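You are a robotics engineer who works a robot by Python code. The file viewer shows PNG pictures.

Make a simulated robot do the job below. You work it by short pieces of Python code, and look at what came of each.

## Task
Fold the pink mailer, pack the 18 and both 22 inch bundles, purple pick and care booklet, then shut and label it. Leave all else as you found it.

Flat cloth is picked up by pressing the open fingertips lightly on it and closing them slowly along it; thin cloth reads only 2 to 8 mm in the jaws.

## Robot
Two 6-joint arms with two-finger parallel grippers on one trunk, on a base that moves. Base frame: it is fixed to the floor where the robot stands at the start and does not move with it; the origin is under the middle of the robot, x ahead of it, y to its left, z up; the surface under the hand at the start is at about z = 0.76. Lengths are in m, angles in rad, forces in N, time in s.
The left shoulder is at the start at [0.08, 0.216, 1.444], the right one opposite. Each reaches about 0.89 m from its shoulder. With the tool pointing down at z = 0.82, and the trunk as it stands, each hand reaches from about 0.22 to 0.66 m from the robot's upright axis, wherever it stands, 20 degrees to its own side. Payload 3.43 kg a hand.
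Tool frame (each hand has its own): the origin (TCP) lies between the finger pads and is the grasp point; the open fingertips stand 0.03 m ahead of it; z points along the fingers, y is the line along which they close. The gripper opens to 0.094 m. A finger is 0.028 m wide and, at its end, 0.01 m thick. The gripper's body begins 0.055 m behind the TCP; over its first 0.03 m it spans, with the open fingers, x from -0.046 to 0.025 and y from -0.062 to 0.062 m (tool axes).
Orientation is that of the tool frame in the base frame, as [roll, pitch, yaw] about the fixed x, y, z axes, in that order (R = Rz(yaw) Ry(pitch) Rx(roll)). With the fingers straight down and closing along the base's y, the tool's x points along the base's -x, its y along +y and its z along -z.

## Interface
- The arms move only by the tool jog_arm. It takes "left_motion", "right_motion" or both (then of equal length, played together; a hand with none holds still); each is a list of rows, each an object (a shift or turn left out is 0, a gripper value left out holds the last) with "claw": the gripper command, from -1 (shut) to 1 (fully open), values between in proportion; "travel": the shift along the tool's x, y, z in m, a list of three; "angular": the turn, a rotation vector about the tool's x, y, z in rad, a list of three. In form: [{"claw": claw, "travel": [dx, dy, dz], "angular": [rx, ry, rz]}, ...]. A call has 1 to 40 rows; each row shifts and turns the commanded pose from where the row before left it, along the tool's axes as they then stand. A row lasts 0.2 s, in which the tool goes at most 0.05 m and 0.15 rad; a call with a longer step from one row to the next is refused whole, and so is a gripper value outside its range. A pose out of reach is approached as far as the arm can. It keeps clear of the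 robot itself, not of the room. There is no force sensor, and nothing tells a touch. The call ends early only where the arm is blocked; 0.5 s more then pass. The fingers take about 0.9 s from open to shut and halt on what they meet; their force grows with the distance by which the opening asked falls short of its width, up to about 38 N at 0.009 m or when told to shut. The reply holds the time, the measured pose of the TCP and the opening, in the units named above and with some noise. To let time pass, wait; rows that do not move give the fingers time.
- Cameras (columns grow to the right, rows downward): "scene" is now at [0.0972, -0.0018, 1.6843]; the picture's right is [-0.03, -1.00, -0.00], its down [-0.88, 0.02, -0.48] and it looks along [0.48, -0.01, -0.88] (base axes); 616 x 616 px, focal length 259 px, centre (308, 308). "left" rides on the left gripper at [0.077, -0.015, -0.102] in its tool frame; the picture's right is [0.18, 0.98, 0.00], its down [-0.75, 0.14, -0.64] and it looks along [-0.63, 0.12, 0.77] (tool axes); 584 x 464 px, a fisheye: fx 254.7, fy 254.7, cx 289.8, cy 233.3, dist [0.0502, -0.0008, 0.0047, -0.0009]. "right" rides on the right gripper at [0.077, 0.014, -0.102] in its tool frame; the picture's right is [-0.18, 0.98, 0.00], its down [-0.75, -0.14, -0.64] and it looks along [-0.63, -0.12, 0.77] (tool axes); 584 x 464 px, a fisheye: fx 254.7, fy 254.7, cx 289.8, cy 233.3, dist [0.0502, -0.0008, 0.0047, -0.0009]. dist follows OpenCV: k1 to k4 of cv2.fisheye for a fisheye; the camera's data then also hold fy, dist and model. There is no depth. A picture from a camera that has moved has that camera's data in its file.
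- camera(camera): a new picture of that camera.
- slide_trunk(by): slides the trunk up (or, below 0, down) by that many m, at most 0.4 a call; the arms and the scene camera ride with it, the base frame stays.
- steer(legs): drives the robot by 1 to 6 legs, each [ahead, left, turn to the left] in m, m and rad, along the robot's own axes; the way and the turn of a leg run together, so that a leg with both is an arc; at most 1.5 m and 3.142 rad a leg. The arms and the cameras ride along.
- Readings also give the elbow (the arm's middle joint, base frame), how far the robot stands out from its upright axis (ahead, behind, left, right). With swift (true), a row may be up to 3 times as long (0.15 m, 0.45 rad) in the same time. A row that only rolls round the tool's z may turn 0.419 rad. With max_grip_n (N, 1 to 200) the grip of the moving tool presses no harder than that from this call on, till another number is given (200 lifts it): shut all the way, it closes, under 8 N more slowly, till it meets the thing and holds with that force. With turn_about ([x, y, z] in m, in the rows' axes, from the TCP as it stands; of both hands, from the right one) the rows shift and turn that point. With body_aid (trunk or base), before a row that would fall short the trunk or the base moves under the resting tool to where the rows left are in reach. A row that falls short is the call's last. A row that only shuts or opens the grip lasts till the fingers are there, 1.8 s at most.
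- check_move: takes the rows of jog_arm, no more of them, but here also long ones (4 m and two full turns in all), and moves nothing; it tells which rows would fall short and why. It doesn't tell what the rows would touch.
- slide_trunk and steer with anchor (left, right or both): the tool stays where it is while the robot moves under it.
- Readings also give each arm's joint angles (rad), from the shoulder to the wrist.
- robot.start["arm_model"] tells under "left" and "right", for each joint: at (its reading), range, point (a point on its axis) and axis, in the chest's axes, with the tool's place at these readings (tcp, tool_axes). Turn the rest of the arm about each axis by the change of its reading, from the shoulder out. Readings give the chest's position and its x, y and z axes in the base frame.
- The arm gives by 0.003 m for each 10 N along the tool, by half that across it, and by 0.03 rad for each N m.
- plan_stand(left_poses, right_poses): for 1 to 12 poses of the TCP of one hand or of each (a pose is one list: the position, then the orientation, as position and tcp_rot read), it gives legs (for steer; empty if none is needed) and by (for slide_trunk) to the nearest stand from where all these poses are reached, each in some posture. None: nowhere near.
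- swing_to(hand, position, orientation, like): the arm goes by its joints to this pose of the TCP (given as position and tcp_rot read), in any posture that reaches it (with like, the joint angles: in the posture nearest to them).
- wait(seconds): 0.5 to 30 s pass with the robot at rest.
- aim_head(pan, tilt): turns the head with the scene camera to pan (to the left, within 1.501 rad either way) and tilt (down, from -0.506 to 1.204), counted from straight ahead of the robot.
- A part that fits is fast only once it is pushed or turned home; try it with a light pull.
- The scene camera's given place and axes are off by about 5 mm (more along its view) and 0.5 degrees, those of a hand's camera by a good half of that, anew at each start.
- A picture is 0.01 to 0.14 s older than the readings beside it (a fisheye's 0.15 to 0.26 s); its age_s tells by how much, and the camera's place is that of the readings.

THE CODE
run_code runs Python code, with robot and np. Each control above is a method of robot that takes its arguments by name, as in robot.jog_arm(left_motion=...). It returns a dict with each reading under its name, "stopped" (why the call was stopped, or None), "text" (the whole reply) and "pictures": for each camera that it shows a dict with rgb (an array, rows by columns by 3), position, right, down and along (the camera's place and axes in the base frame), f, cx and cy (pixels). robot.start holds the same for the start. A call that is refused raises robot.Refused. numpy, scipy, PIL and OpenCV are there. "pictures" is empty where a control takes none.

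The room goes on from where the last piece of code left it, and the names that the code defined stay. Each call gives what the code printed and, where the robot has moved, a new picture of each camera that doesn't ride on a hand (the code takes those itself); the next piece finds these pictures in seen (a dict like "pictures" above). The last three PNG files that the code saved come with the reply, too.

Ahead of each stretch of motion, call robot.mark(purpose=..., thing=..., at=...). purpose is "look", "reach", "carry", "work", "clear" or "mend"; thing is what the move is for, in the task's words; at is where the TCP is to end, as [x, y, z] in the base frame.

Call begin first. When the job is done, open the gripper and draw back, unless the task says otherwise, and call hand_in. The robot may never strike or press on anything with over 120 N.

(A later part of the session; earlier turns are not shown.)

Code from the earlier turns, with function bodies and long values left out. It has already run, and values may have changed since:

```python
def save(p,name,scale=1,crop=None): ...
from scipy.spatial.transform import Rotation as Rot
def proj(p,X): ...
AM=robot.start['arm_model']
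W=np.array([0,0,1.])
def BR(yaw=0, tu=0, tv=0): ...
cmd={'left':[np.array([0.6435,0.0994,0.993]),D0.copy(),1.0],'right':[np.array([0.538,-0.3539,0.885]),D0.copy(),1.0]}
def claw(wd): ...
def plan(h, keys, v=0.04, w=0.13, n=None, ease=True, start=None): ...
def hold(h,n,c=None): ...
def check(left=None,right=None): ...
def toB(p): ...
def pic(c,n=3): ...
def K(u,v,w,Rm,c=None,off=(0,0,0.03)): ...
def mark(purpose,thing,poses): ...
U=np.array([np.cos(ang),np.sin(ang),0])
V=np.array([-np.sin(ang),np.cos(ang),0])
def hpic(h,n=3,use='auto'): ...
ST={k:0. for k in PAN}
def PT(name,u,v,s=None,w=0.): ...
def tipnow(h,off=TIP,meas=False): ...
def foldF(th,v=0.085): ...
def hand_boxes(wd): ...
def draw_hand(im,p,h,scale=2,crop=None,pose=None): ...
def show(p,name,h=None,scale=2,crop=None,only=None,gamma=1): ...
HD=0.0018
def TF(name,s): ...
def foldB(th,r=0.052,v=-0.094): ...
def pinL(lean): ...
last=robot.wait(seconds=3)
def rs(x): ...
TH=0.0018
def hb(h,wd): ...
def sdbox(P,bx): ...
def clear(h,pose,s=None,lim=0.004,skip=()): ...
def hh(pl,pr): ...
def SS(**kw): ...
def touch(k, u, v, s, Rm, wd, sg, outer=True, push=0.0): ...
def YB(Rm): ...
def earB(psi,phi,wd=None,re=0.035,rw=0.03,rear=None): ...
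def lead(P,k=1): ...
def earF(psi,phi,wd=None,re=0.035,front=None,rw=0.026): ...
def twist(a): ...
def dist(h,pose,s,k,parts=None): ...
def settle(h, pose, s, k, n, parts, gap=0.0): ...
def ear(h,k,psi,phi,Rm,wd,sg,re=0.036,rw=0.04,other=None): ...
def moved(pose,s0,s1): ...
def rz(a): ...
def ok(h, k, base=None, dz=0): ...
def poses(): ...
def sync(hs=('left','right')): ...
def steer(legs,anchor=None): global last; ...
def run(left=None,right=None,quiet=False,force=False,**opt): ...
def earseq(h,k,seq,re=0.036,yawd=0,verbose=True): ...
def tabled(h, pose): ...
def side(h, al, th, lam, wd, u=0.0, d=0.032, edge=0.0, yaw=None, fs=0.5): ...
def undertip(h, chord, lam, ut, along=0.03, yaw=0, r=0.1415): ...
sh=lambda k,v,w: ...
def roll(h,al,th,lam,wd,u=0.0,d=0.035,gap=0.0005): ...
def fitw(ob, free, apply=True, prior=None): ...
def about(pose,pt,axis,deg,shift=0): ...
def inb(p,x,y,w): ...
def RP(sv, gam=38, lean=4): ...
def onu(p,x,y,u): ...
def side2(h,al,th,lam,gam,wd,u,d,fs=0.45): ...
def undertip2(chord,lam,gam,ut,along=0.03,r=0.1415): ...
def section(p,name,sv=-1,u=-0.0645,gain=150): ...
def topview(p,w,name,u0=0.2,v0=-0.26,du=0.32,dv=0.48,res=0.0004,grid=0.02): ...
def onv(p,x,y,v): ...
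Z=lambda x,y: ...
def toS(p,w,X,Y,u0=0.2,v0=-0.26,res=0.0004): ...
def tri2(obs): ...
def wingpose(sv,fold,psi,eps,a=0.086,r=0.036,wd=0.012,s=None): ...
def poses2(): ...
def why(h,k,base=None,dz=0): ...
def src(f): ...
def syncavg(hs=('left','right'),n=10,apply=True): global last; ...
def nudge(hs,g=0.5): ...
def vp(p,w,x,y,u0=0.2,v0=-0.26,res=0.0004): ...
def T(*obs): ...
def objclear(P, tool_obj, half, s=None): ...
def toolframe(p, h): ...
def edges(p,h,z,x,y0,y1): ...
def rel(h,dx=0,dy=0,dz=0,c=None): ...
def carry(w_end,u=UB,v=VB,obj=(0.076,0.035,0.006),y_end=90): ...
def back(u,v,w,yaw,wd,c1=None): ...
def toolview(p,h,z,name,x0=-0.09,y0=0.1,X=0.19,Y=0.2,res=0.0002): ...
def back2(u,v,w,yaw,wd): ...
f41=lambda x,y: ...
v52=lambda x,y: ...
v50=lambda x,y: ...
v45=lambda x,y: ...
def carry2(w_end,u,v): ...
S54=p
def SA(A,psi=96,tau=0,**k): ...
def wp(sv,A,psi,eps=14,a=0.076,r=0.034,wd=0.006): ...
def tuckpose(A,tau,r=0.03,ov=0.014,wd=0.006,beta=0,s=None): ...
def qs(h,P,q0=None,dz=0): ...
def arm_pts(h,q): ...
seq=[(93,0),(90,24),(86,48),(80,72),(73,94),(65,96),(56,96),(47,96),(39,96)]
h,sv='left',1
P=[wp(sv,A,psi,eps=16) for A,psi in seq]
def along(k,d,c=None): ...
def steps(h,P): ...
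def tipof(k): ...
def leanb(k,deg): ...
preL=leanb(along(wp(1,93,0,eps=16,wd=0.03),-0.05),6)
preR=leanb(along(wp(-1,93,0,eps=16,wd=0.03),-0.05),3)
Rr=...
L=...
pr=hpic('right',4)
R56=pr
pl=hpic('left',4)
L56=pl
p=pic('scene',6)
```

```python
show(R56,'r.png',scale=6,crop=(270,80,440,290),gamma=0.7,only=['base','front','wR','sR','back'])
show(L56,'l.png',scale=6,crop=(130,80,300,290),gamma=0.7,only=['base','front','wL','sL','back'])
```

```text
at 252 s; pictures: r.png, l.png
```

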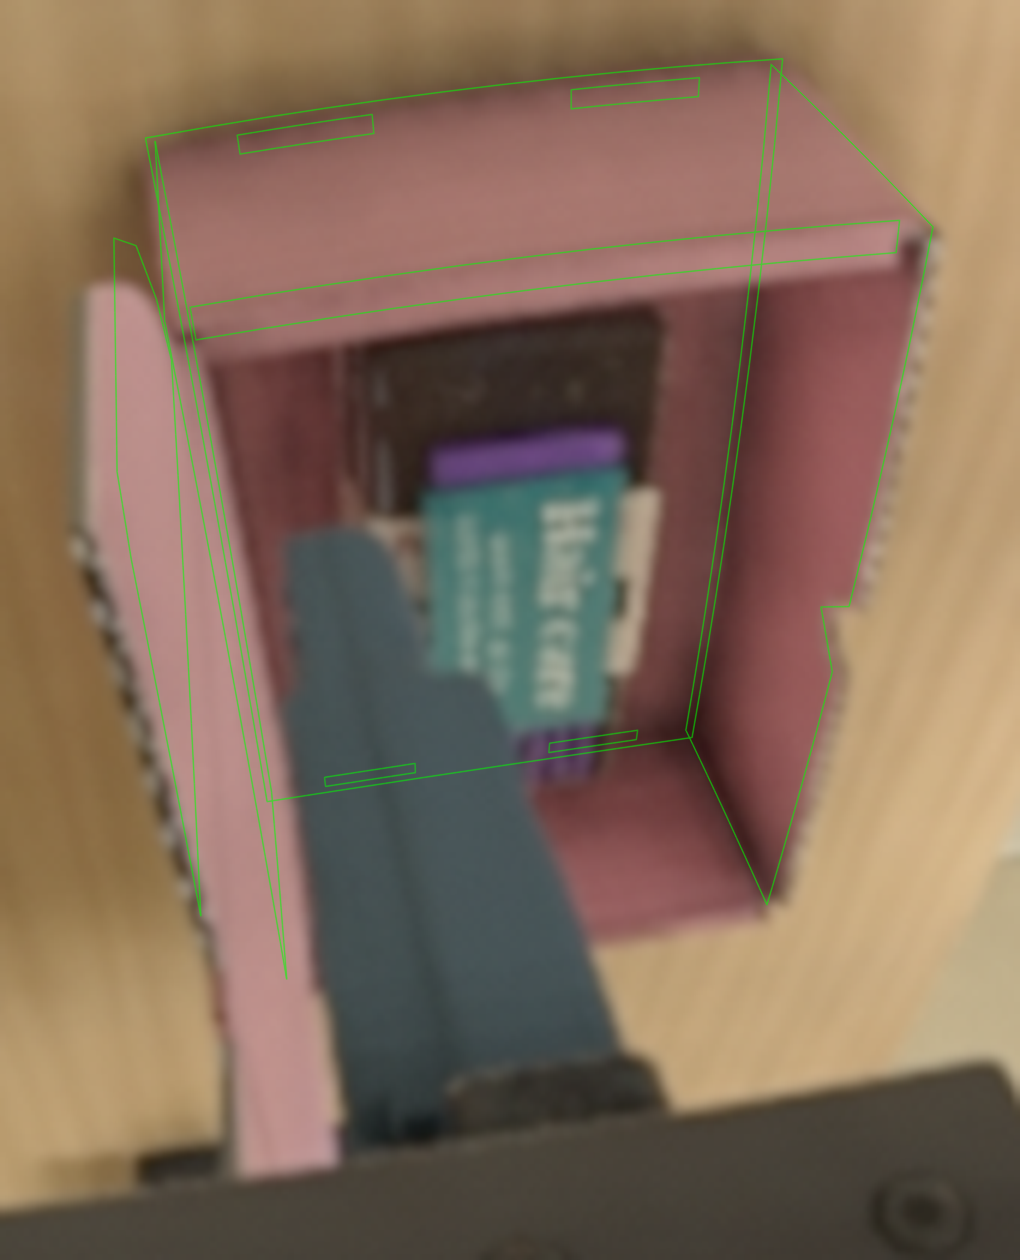

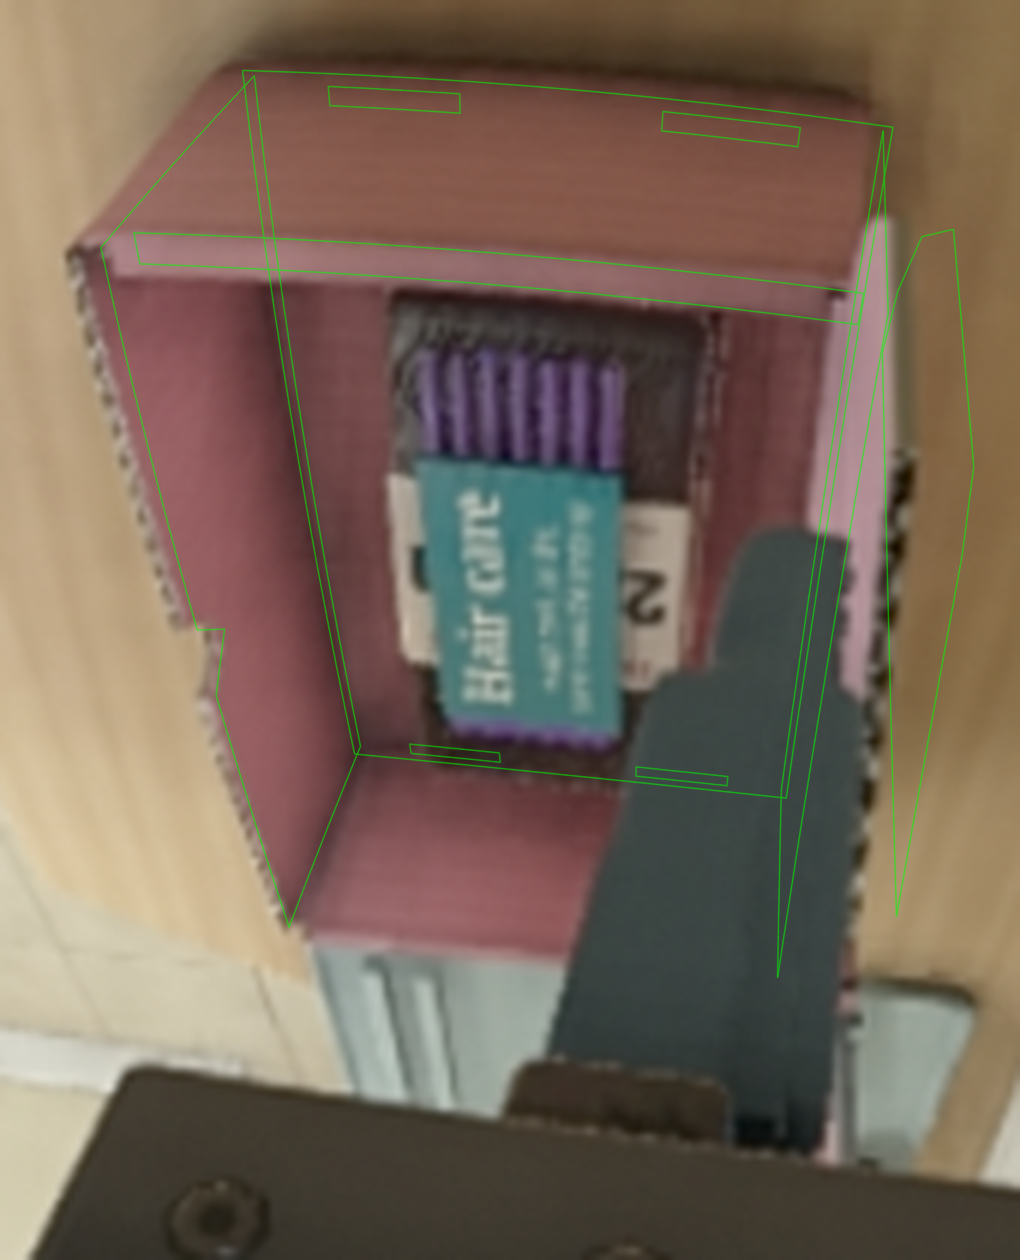

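```python
fr=lambda x,y:(270+x/6,80+y/6); fl=lambda x,y:(130+x/6,80+y/6); fs=lambda x,y:(225+x/8,265+y/8)
ob=[(R56,'wR',0.189,-0.16,*fr(88,290),0),(R56,'wR',0.236,-0.16,*fr(86,538),0),(R56,'front',-0.135,-0.11,*fr(935,240),-TH/2),(R56,'front',-0.135,-0.011,*fr(862,610),-TH/2),(R56,'front',-0.135,0.11,*fr(778,903),-TH/2),
(R56,'sR',-0.0645,-0.1875,*fr(898,270),-TH),(R56,'sR',0.0645,-0.1875,*fr(200,365),-TH),
(L56,'wL',0.189,0.16,*fl(888,218),0),(L56,'wL',0.236,0.16,*fl(897,455),0),(L56,'front',-0.135,0.11,*fl(76,250),-TH/2),(L56,'front',-0.135,0.011,*fl(183,626),-TH/2),(L56,'front',-0.135,-0.11,*fl(288,926),-TH/2),
(L56,'sL',-0.0645,0.1875,*fl(117,274),-TH),
(S54,'wL',0.236,0.16,*fs(131,270),0),(S54,'wR',0.236,-0.16,*fs(911,228),0)]
fitw(ob,['du','dv','yaw','lid','front','wL','wR'],prior={'wL':(0,1.5),'wR':(0,1.5)})
show(R56,'r.png',scale=5,crop=(270,80,440,290),gamma=0.7,only=['base','front','wR','sR','iR','back'])
show(L56,'l.png',scale=5,crop=(130,80,300,290),gamma=0.7,only=['base','front','wL','sL','iL','back'])
show(S54,'s0.png',scale=8,crop=(225,265,355,365))
```

```text
{'du': 0.0144, 'dv': -0.0656, 'yaw': 1.3146, 'lid': -0.5322, 'front': 84.9041, 'wL': 3.9554, 'wR': -1.418} res [-0.  -3.3 -0.8 -4.9 -0.4 -1.7 -0.7 -0.4  0.9  0.  -0.5 -1.4 -0.8 -0.3
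  0.3 -3.8  0.9 -4.3 -0.3 -1.1  0.3  0.1  0.1 -0.1 -0.3 -1.6  0.4  0.6
 -0.4  0.3  2.6 -0.9]
at 252 s; pictures: r.png, l.png, s0.png
```

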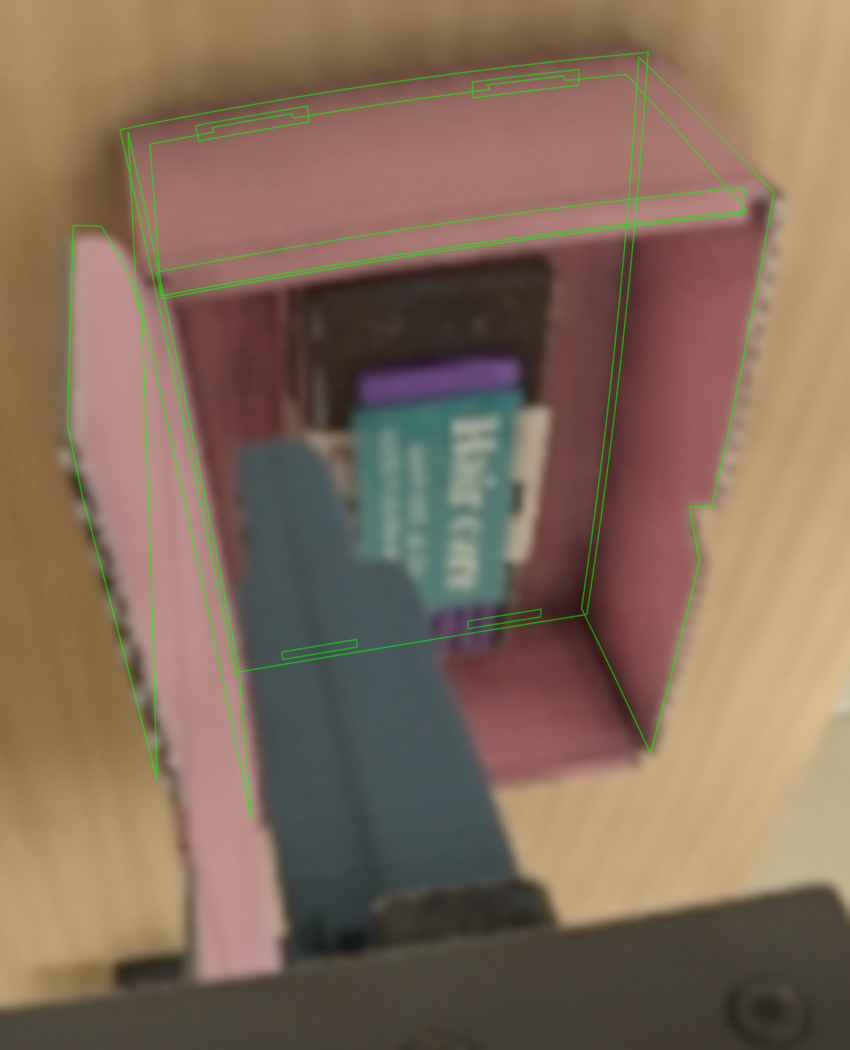

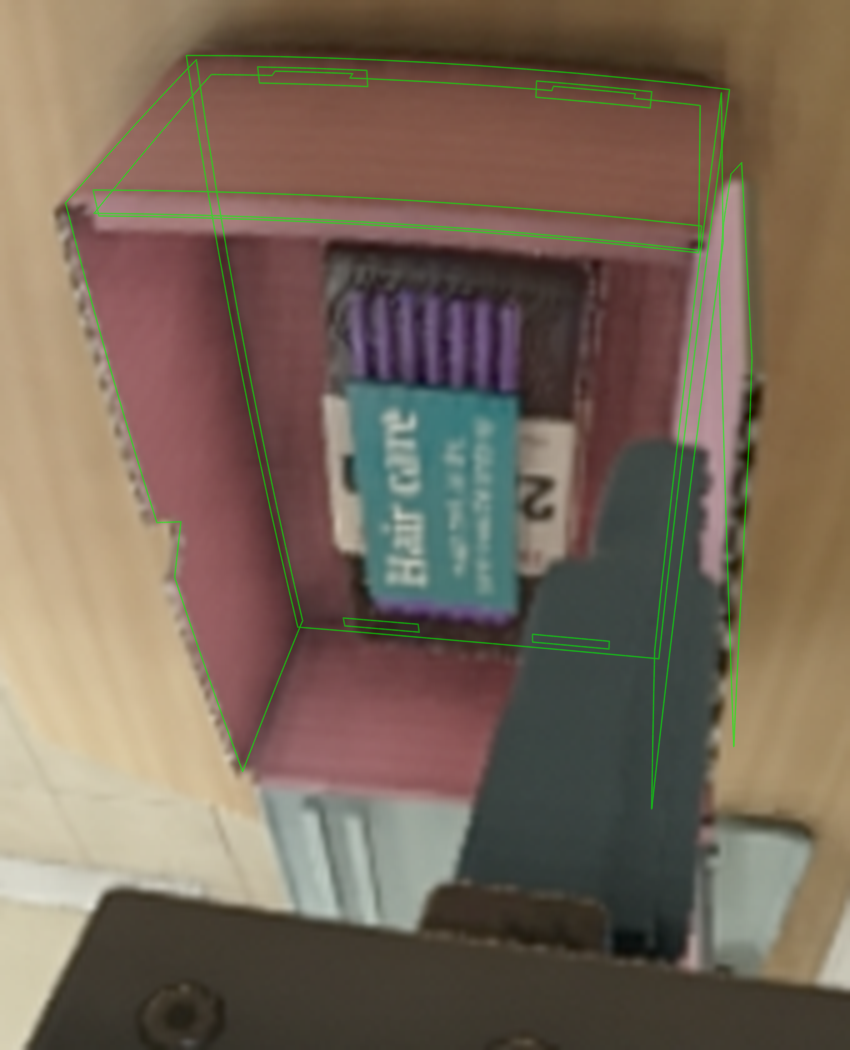

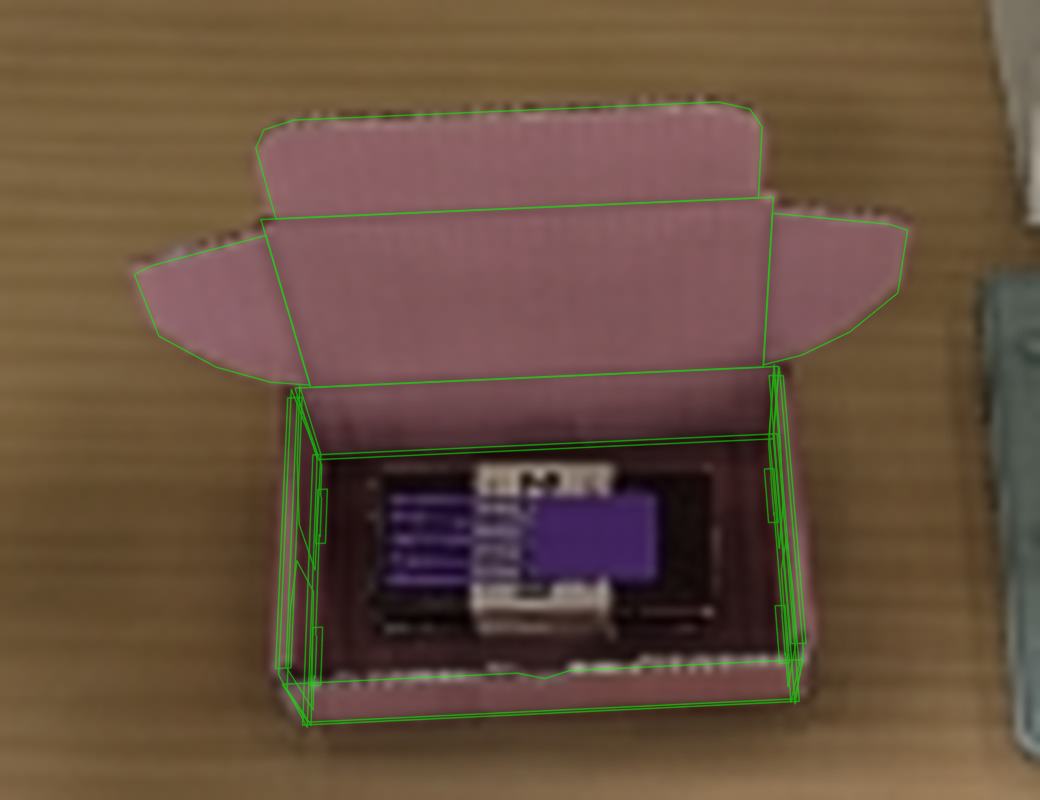

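```python
ST.update(yaw=1.8,lid=0.3,wL=0,wR=0,du=0.0144,dv=-0.0656)
A0=180-ST['back']-ST['lid']; print(A0)
gL=wp(1,A0,0,eps=16,wd=0.028); gR=wp(-1,A0,0,eps=16,wd=0.028)
L=plan('left',[leanb(along(gL,-0.035),2),gL],n=5); Rr=plan('right',[leanb(along(gR,-0.035),1),gR],n=5)
print([clear('left',q,ST,0.007) for q in L],[clear('right',q,ST,0.007) for q in Rr])
mark('reach','side wings of the mailer lid',Rr)
run(L,Rr,max_grip_n=12)
pr=hpic('right',3); R57=pr; show(pr,'r.png',scale=4,crop=(220,50,470,290),gamma=0.7,only=['base','front','wR','sR','lid'])
pl=hpic('left',3); L57=pl; show(pl,'l.png',scale=4,crop=(100,50,350,290),gamma=0.7,only=['base','front','wL','sL','lid'])
```

```text
92.7
[{}, {}, {}, {}, {}] [{}, {}, {}, {}, {}]
left tip(box) [0.0853 0.0747 0.1415] meas-cmd [0.0016 0.0013 0.    ] rot err [-0.1  0.1  0.1] w 0.0297 q [ 0.08  0.33  0.    1.48  0.29 -1.86 -1.53]
right tip(box) [ 0.0911 -0.2004  0.1406] meas-cmd [-0.0014 -0.0003 -0.0009] rot err [-0.1 -0.3  0.2] w 0.0281 q [-0.14  0.38  0.    1.42  0.29 -1.8  -1.4 ]
chest [0.0719, -0.0662, 1.418] t 254.0
at 254 s; pictures: scene, r.png, l.png
```

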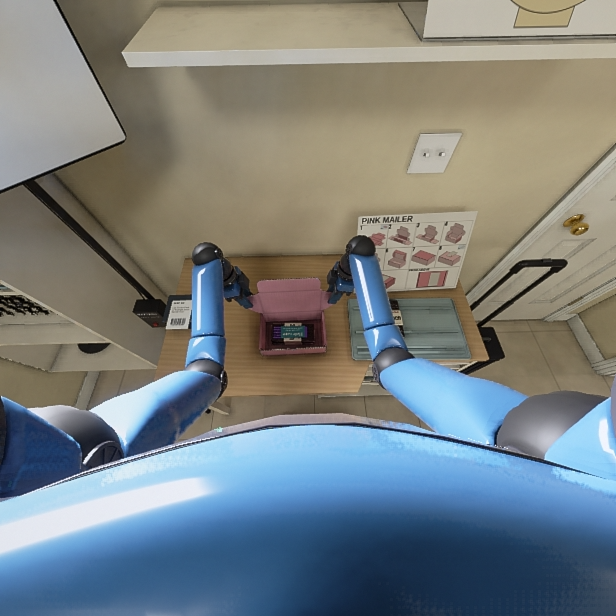

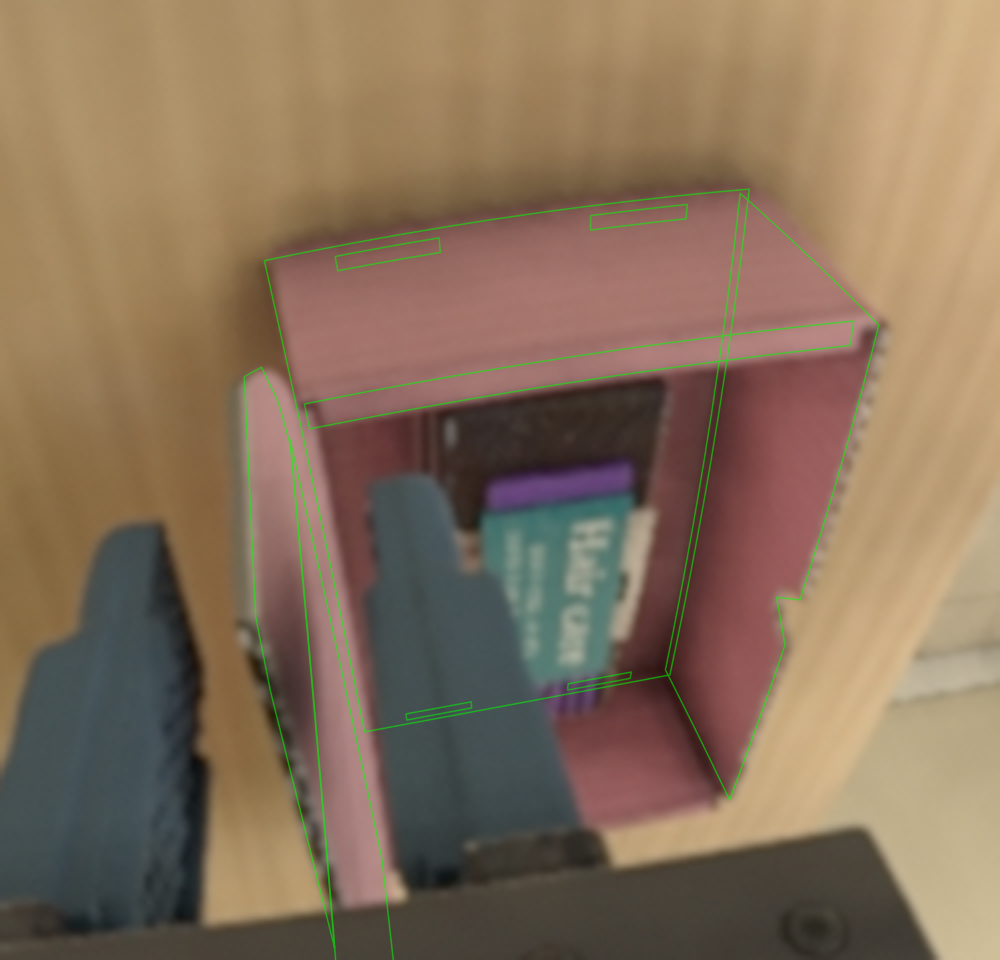

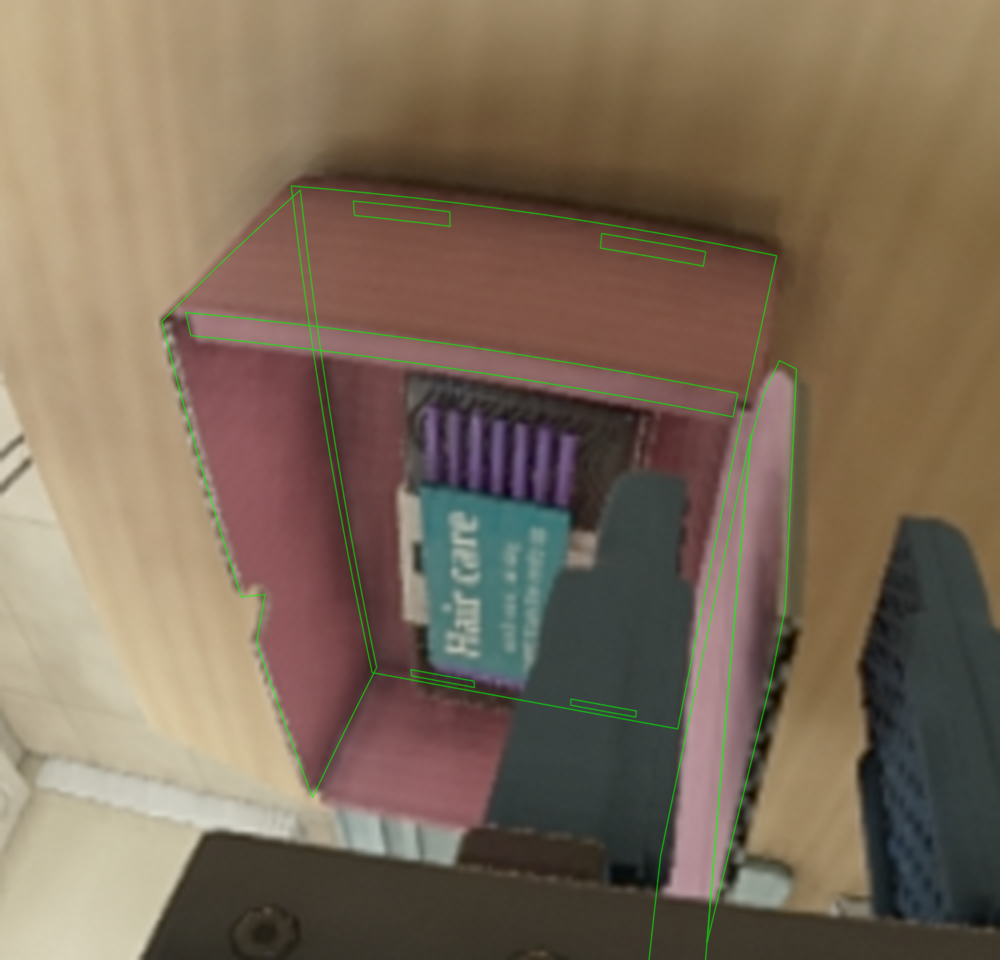

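```python
run(hold('left',1,-1),hold('right',1,-1),max_grip_n=12)
from scipy.interpolate import PchipInterpolator as PI
fA=PI([0,24,48,72,96],[A0,90.5,86.5,81,73])
def wseq(st,wd=0): return [[(*wp(sv,A,psi,eps=16)[:2],-1) for A,psi in st] for sv in (1,-1)]
st=[(float(fA(x)),x) for x in (3,9,16,23.5,31,38.5,45,49)]
L,Rr=wseq(st); print(steps('left',L),steps('right',Rr))
mark('work','side wings of the mailer lid',wseq([(73,96)])[1])
run(L,Rr,max_grip_n=12)
ST.update(SA(*st[-1]))
def look3(n=3,only=None,gamma=0.7):
    global pr,pl,ps
    pr=hpic('right',n); show(pr,'r.png',scale=2,gamma=gamma,only=only); pl=hpic('left',n); show(pl,'l.png',scale=2,gamma=gamma,only=only)
    ps=pic('scene',n); show(ps,'s0.png',scale=7,crop=(215,260,375,390),only=only,gamma=0.8)
look3(only=['base','front','wL','wR','sL','sR','lid','tuck'])
```

```text
left tip(box) [0.0853 0.0746 0.1416] meas-cmd [0.0018 0.0012 0.0001] rot err [-0.2  0.3  0.1] w 0.0066 q [ 0.08  0.34  0.    1.48  0.29 -1.87 -1.53]
right tip(box) [ 0.0909 -0.2004  0.1407] meas-cmd [-0.0016 -0.0003 -0.0008] rot err [-0.1 -0.2  0.3] w 0.007 q [-0.14  0.38  0.    1.42  0.29 -1.8  -1.4 ]
chest [0.0718, -0.0662, 1.418] t 256.3
(np.float64(0.008), 0.133) (np.float64(0.008), 0.133)
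left tip(box) [0.0519 0.0617 0.1404] meas-cmd [0.0013 0.0016 0.0007] rot err [ 0.1 -0.1  0.2] w 0.0066 q [ 0.    0.04  0.    1.86  0.17 -1.61 -0.66]
right tip(box) [ 0.0574 -0.1884  0.1413] meas-cmd [-0.0011  0.0006  0.0016] rot err [-0.3 -0.2 -0.2] w 0.007 q [-0.26  0.1   0.    1.79  0.11 -1.57 -0.48]
chest [0.0719, -0.0653, 1.4186] t 258.3
at 258 s; pictures: scene, r.png, l.png, s0.png
```

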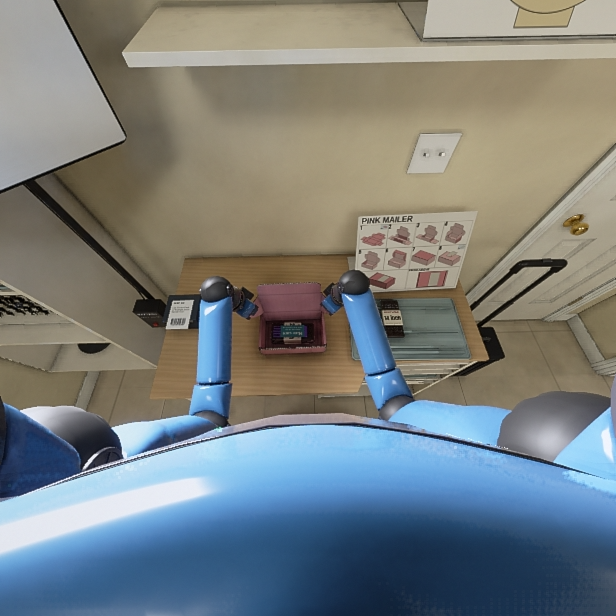

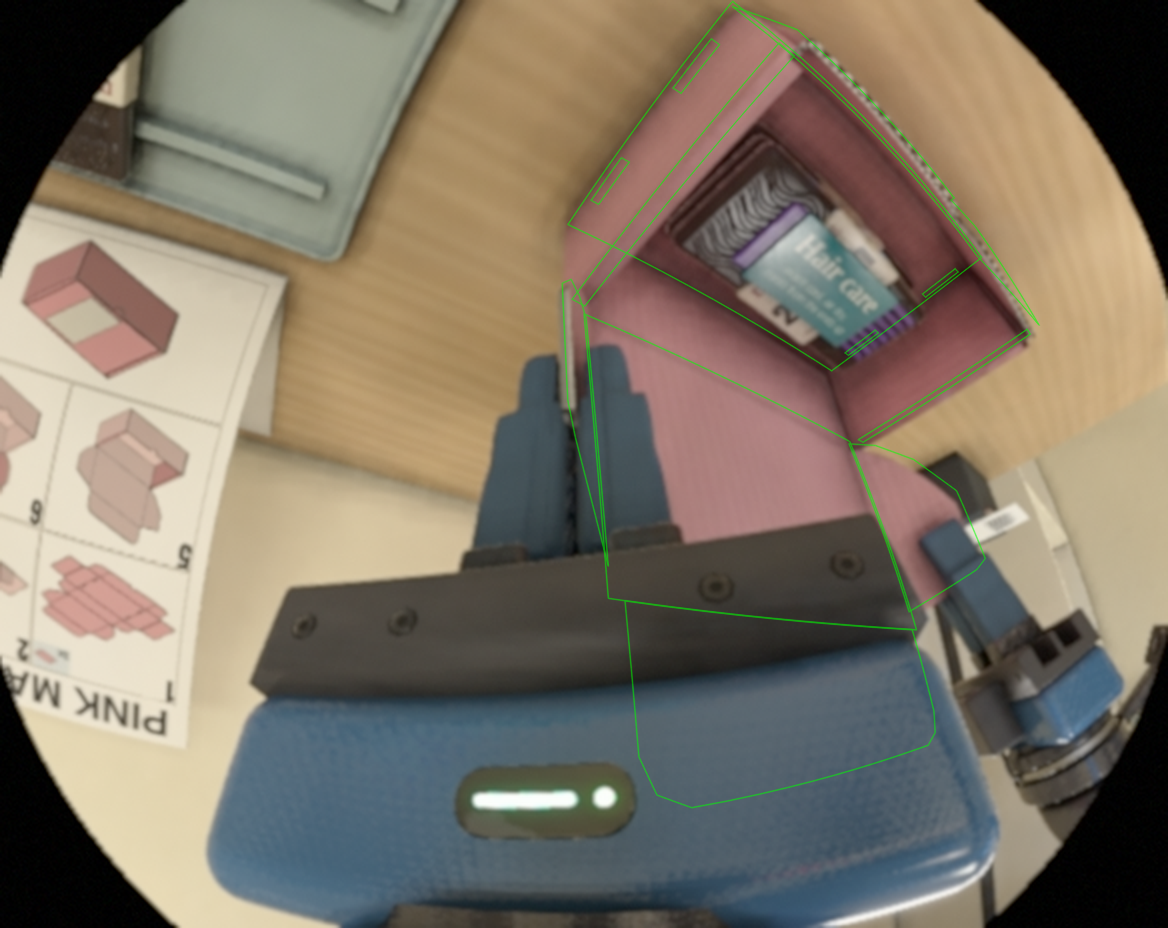

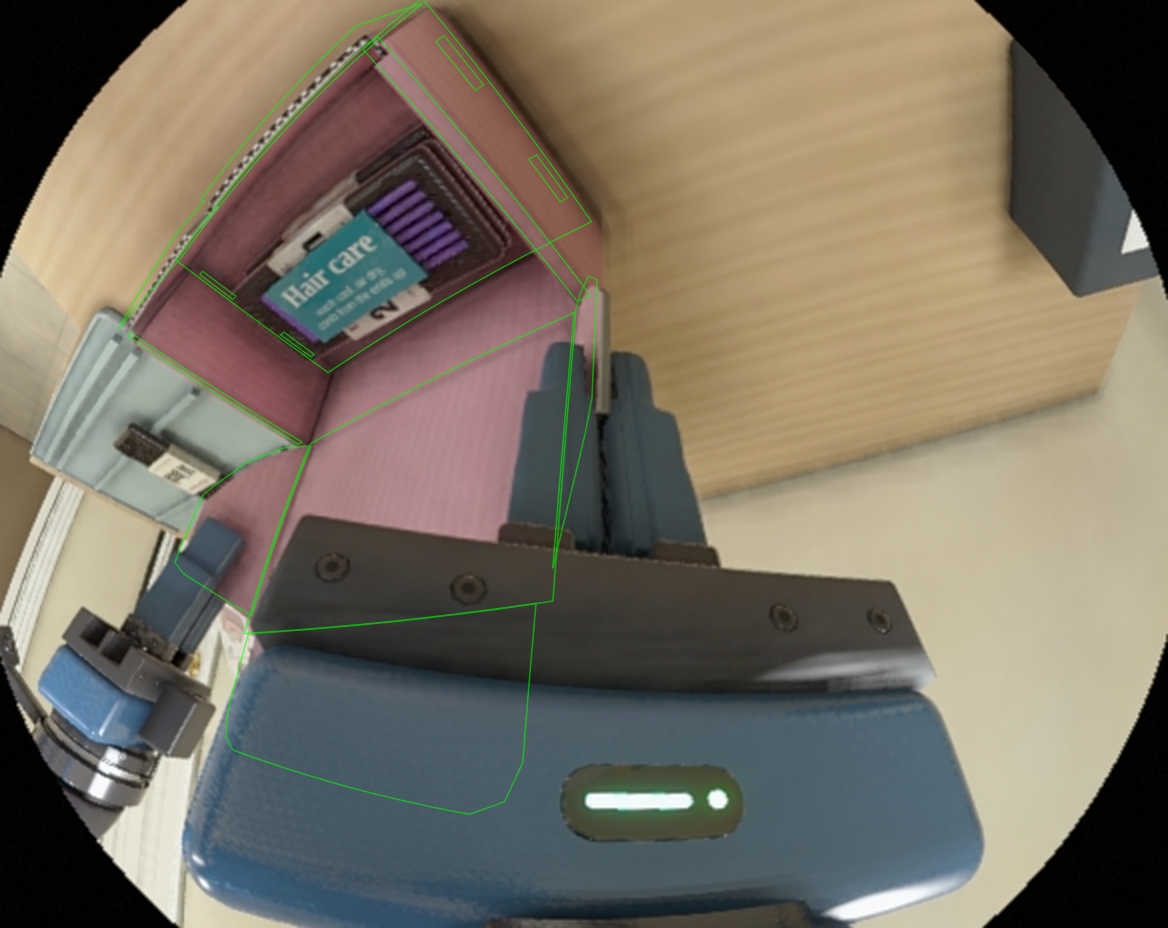

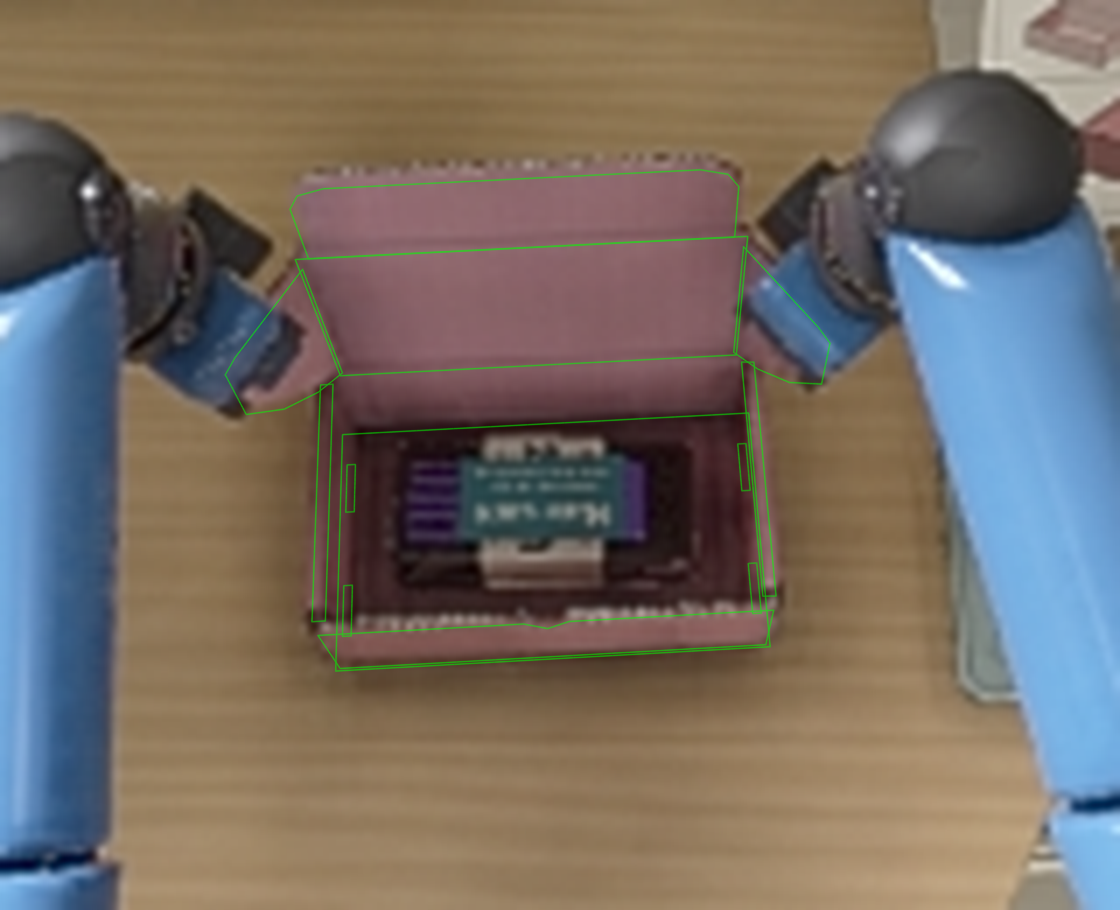

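```python
st=[(float(fA(x)),x) for x in (52,58,65,72,79,86,92,96)]
L,Rr=wseq(st); print(steps('left',L),steps('right',Rr))
run(L,Rr,max_grip_n=12)
ST.update(SA(*st[-1]))
look3(only=['base','front','wL','wR','sL','sR','lid','tuck'])
```

```text
(np.float64(0.007), 0.129) (np.float64(0.007), 0.129)
left tip(box) [0.029  0.0346 0.1299] meas-cmd [0.0009 0.0014 0.0015] rot err [-0.4  0.1 -0.2] w 0.0066 q [-0.27 -0.18  0.    1.97 -0.19 -1.25  0.42]
right tip(box) [ 0.0358 -0.1632  0.13  ] meas-cmd [0.0014 0.0005 0.0015] rot err [-0.1 -0.2 -0.2] w 0.007 q [-0.55 -0.07  0.    1.86 -0.31 -1.3   0.63]
chest [0.0718, -0.0652, 1.4186] t 260.4
at 260 s; pictures: scene, r.png, l.png, s0.png
```

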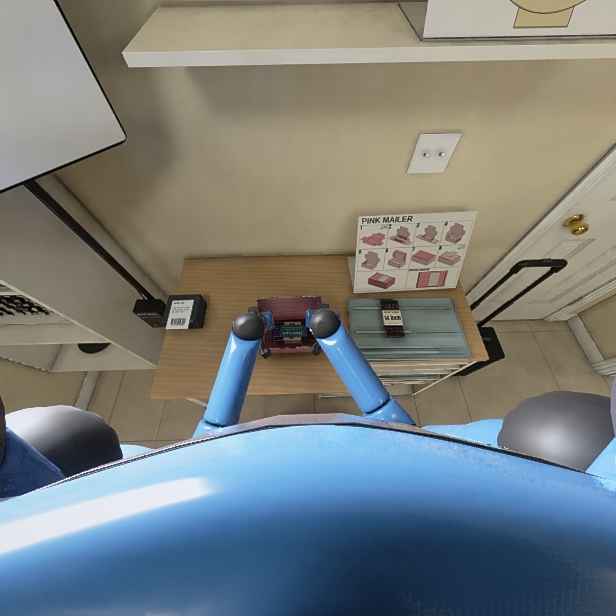

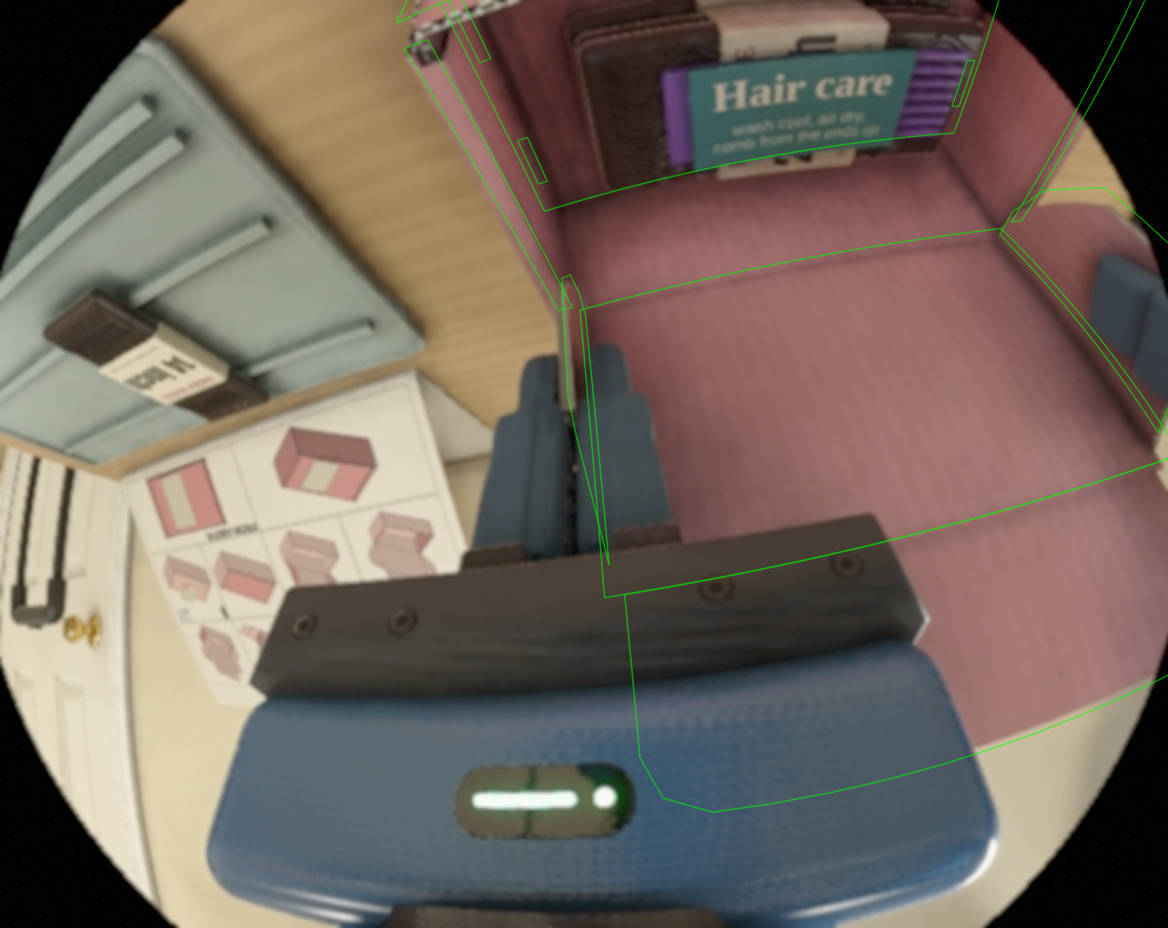

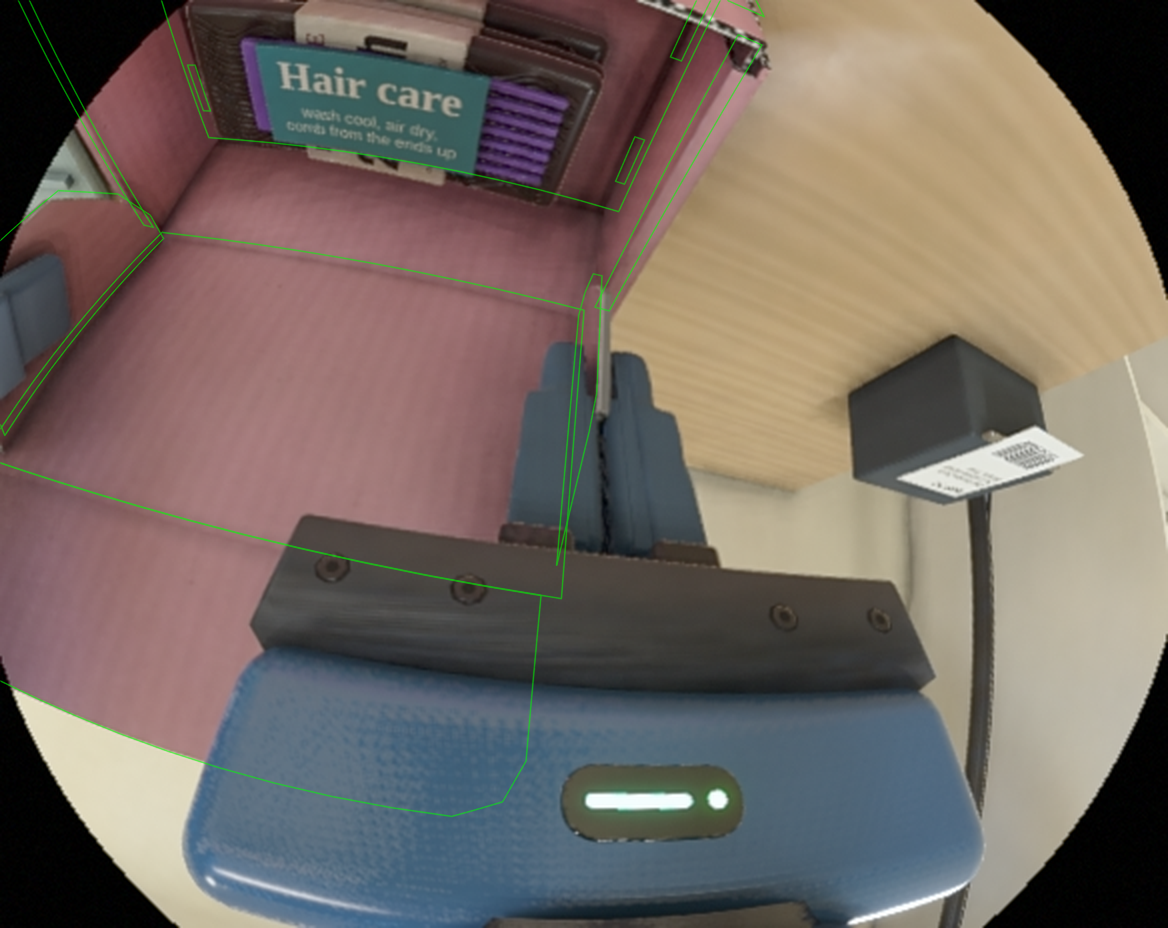

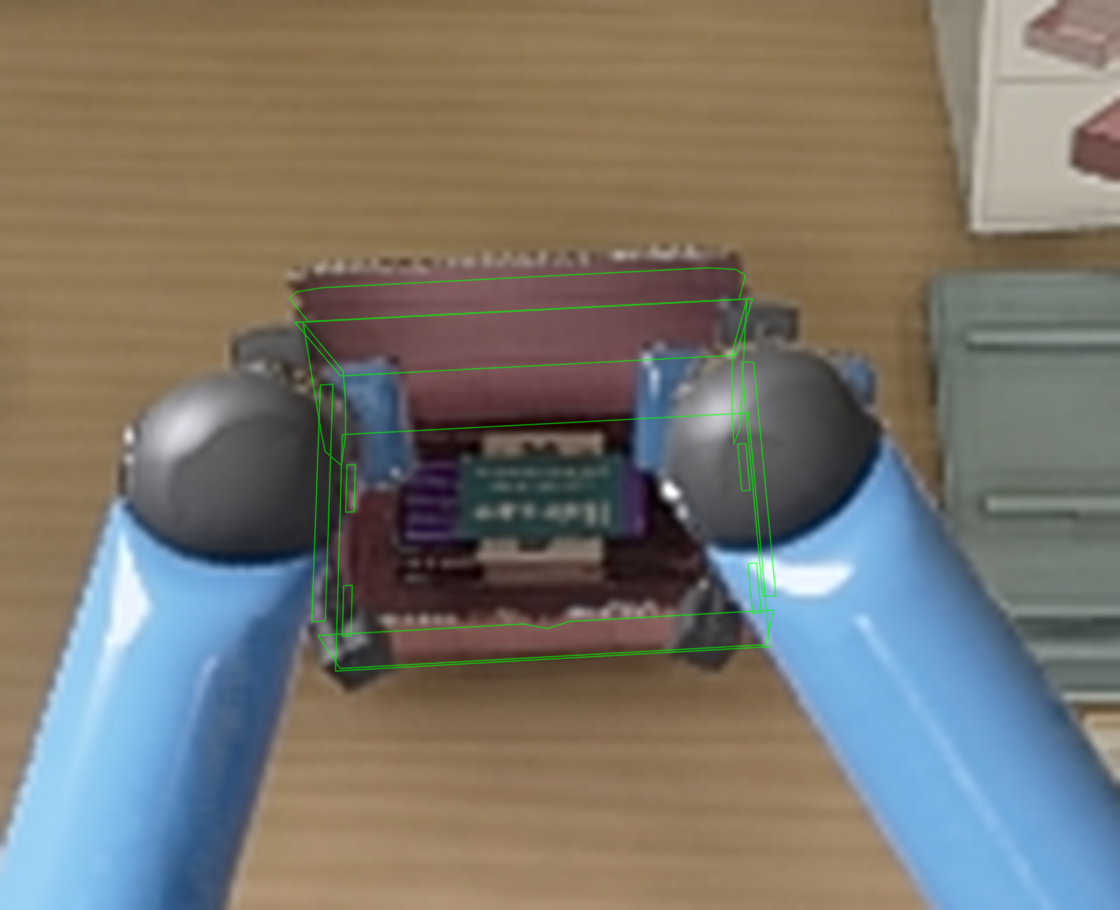

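```python
R58,L58,S58=pr,pl,ps
save(R58,'r.png',5,(180,0,400,180)); save(L58,'l.png',5,(200,0,420,180))
for k,u,v in (('lid',0.135,0.103),('lid',0.135,-0.103),('front',-0.135,-0.11),('front',-0.135,0.11),('sR',-0.0645,-0.1875),('sL',-0.0645,0.1875)):
    print(k,u,v,np.round((proj(R58,PT(k,u,v))-[180,0])*5),np.round((proj(L58,PT(k,u,v))-[200,0])*5))
```

```text
lid 0.135 0.103 [1603.  571.] [460. 776.]
lid 0.135 -0.103 [550. 775.] [-595.  581.]
front -0.135 -0.11 [92. 58.] [-1005.  -126.]
front -0.135 0.11 [2011. -138.] [910.  42.]
sR -0.0645 -0.1875 [169.  99.] [-963.  -78.]
sL -0.0645 0.1875 [1972.  -92.] [846.  87.]
at 260 s; pictures: r.png, l.png
```

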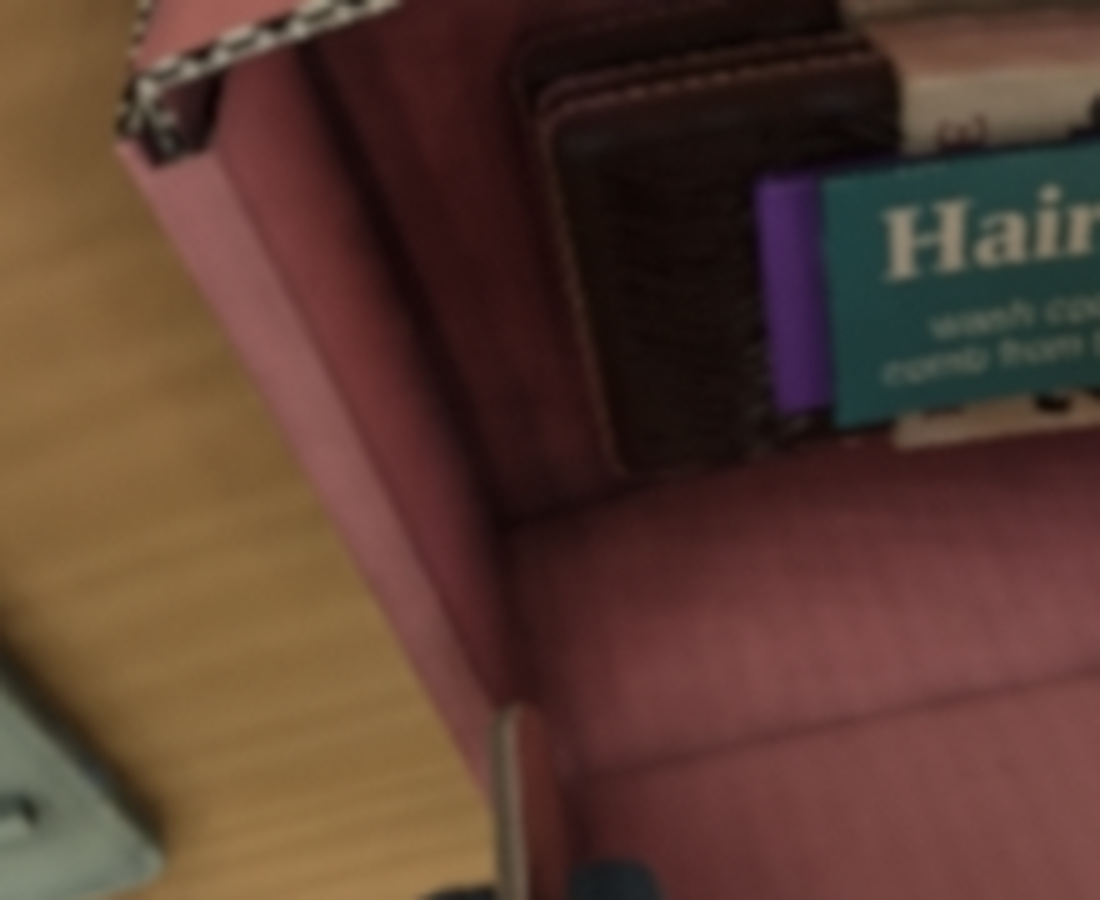

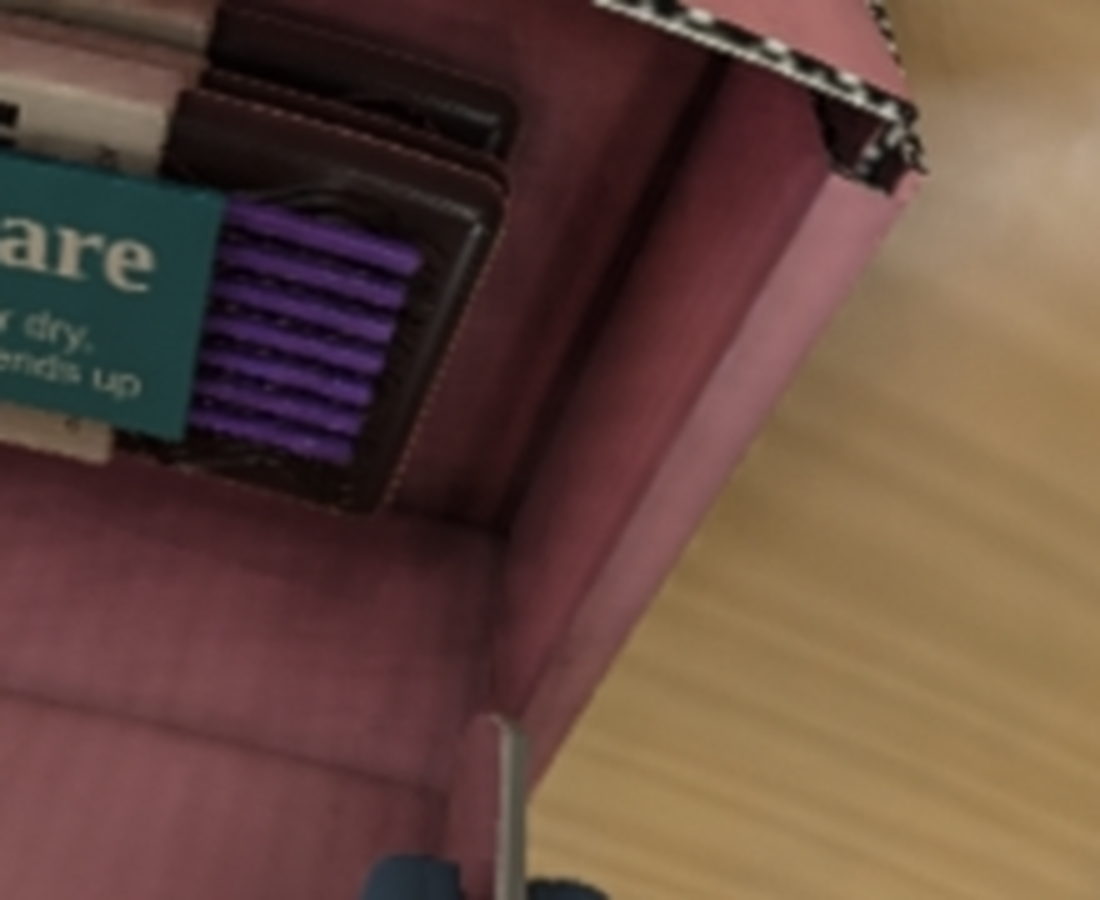

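```python
fr=lambda x,y:(180+x/5,y/5); fl=lambda x,y:(200+x/5,y/5); fs=lambda x,y:(215+x/7,260+y/7)
ob=[(R58,'front',-0.135,-0.11,*fr(130,90),-TH/2),(L58,'front',-0.135,0.11,*fl(915,115),-TH/2),(R58,'sR',-0.0645,-0.1875,*fr(213,148),-TH),(L58,'sL',-0.0645,0.1875,*fl(830,172),-TH),
(R58,'lid',0.135,-0.101,*fr(570,778),0),(L58,'lid',0.135,0.101,*fl(440,795),0),(R58,'lid',0.135,0.101,501.5,118,0),(L58,'lid',0.135,-0.101,80,119,0),
(R58,'lid',0.265,0.103,580,235,0),(L58,'lid',0.265,-0.103,3,228,0),(S58,'tuck',0.327,0.08,*fs(322,270),0),(S58,'tuck',0.327,-0.08,*fs(712,252),0)]
old=dict(ST)
fitw(ob,['du','dv','yaw','lid','dw','back'],prior={'dw':(0.0005,0.001),'back':(87,0.5)})
print('A',180-ST['back']-ST['lid'],'hinge',np.round(toB(PT('lid',0.135,0,ST,-HD)),4),'was',np.round(toB(PT('lid',0.135,0,old,-HD)),4))
for h,k in (('left','wL'),('right','wR')):
    Rw,tw=TF(k,ST); print(h,np.round(Rw.T@(tipnow(h,meas=True)-tw),4))
```

```text
{'du': 0.0212, 'dv': -0.0638, 'yaw': 1.0601, 'lid': 17.4086, 'dw': 0.0004, 'back': 87.8453} res [ 1.4 -1.4 -3.4 -0.8 -0.1 -1.4  0.5 -0.8  0.2  1.3  0.7  0.  -4.8  1.
  5.   0.4  1.4 -2.3 -3.4  5.6 -0.2 -1.4 -1.4 -1.  -0.1  1.7]
A 74.74614177532206 hinge [ 0.0912 -0.0625  0.0661] was [ 0.0854 -0.0634  0.0661]
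left [ 0.213   0.1449 -0.0014]
right [ 0.2123 -0.1417 -0.0024]
at 260 s; pictures: none, as the robot has not moved
```

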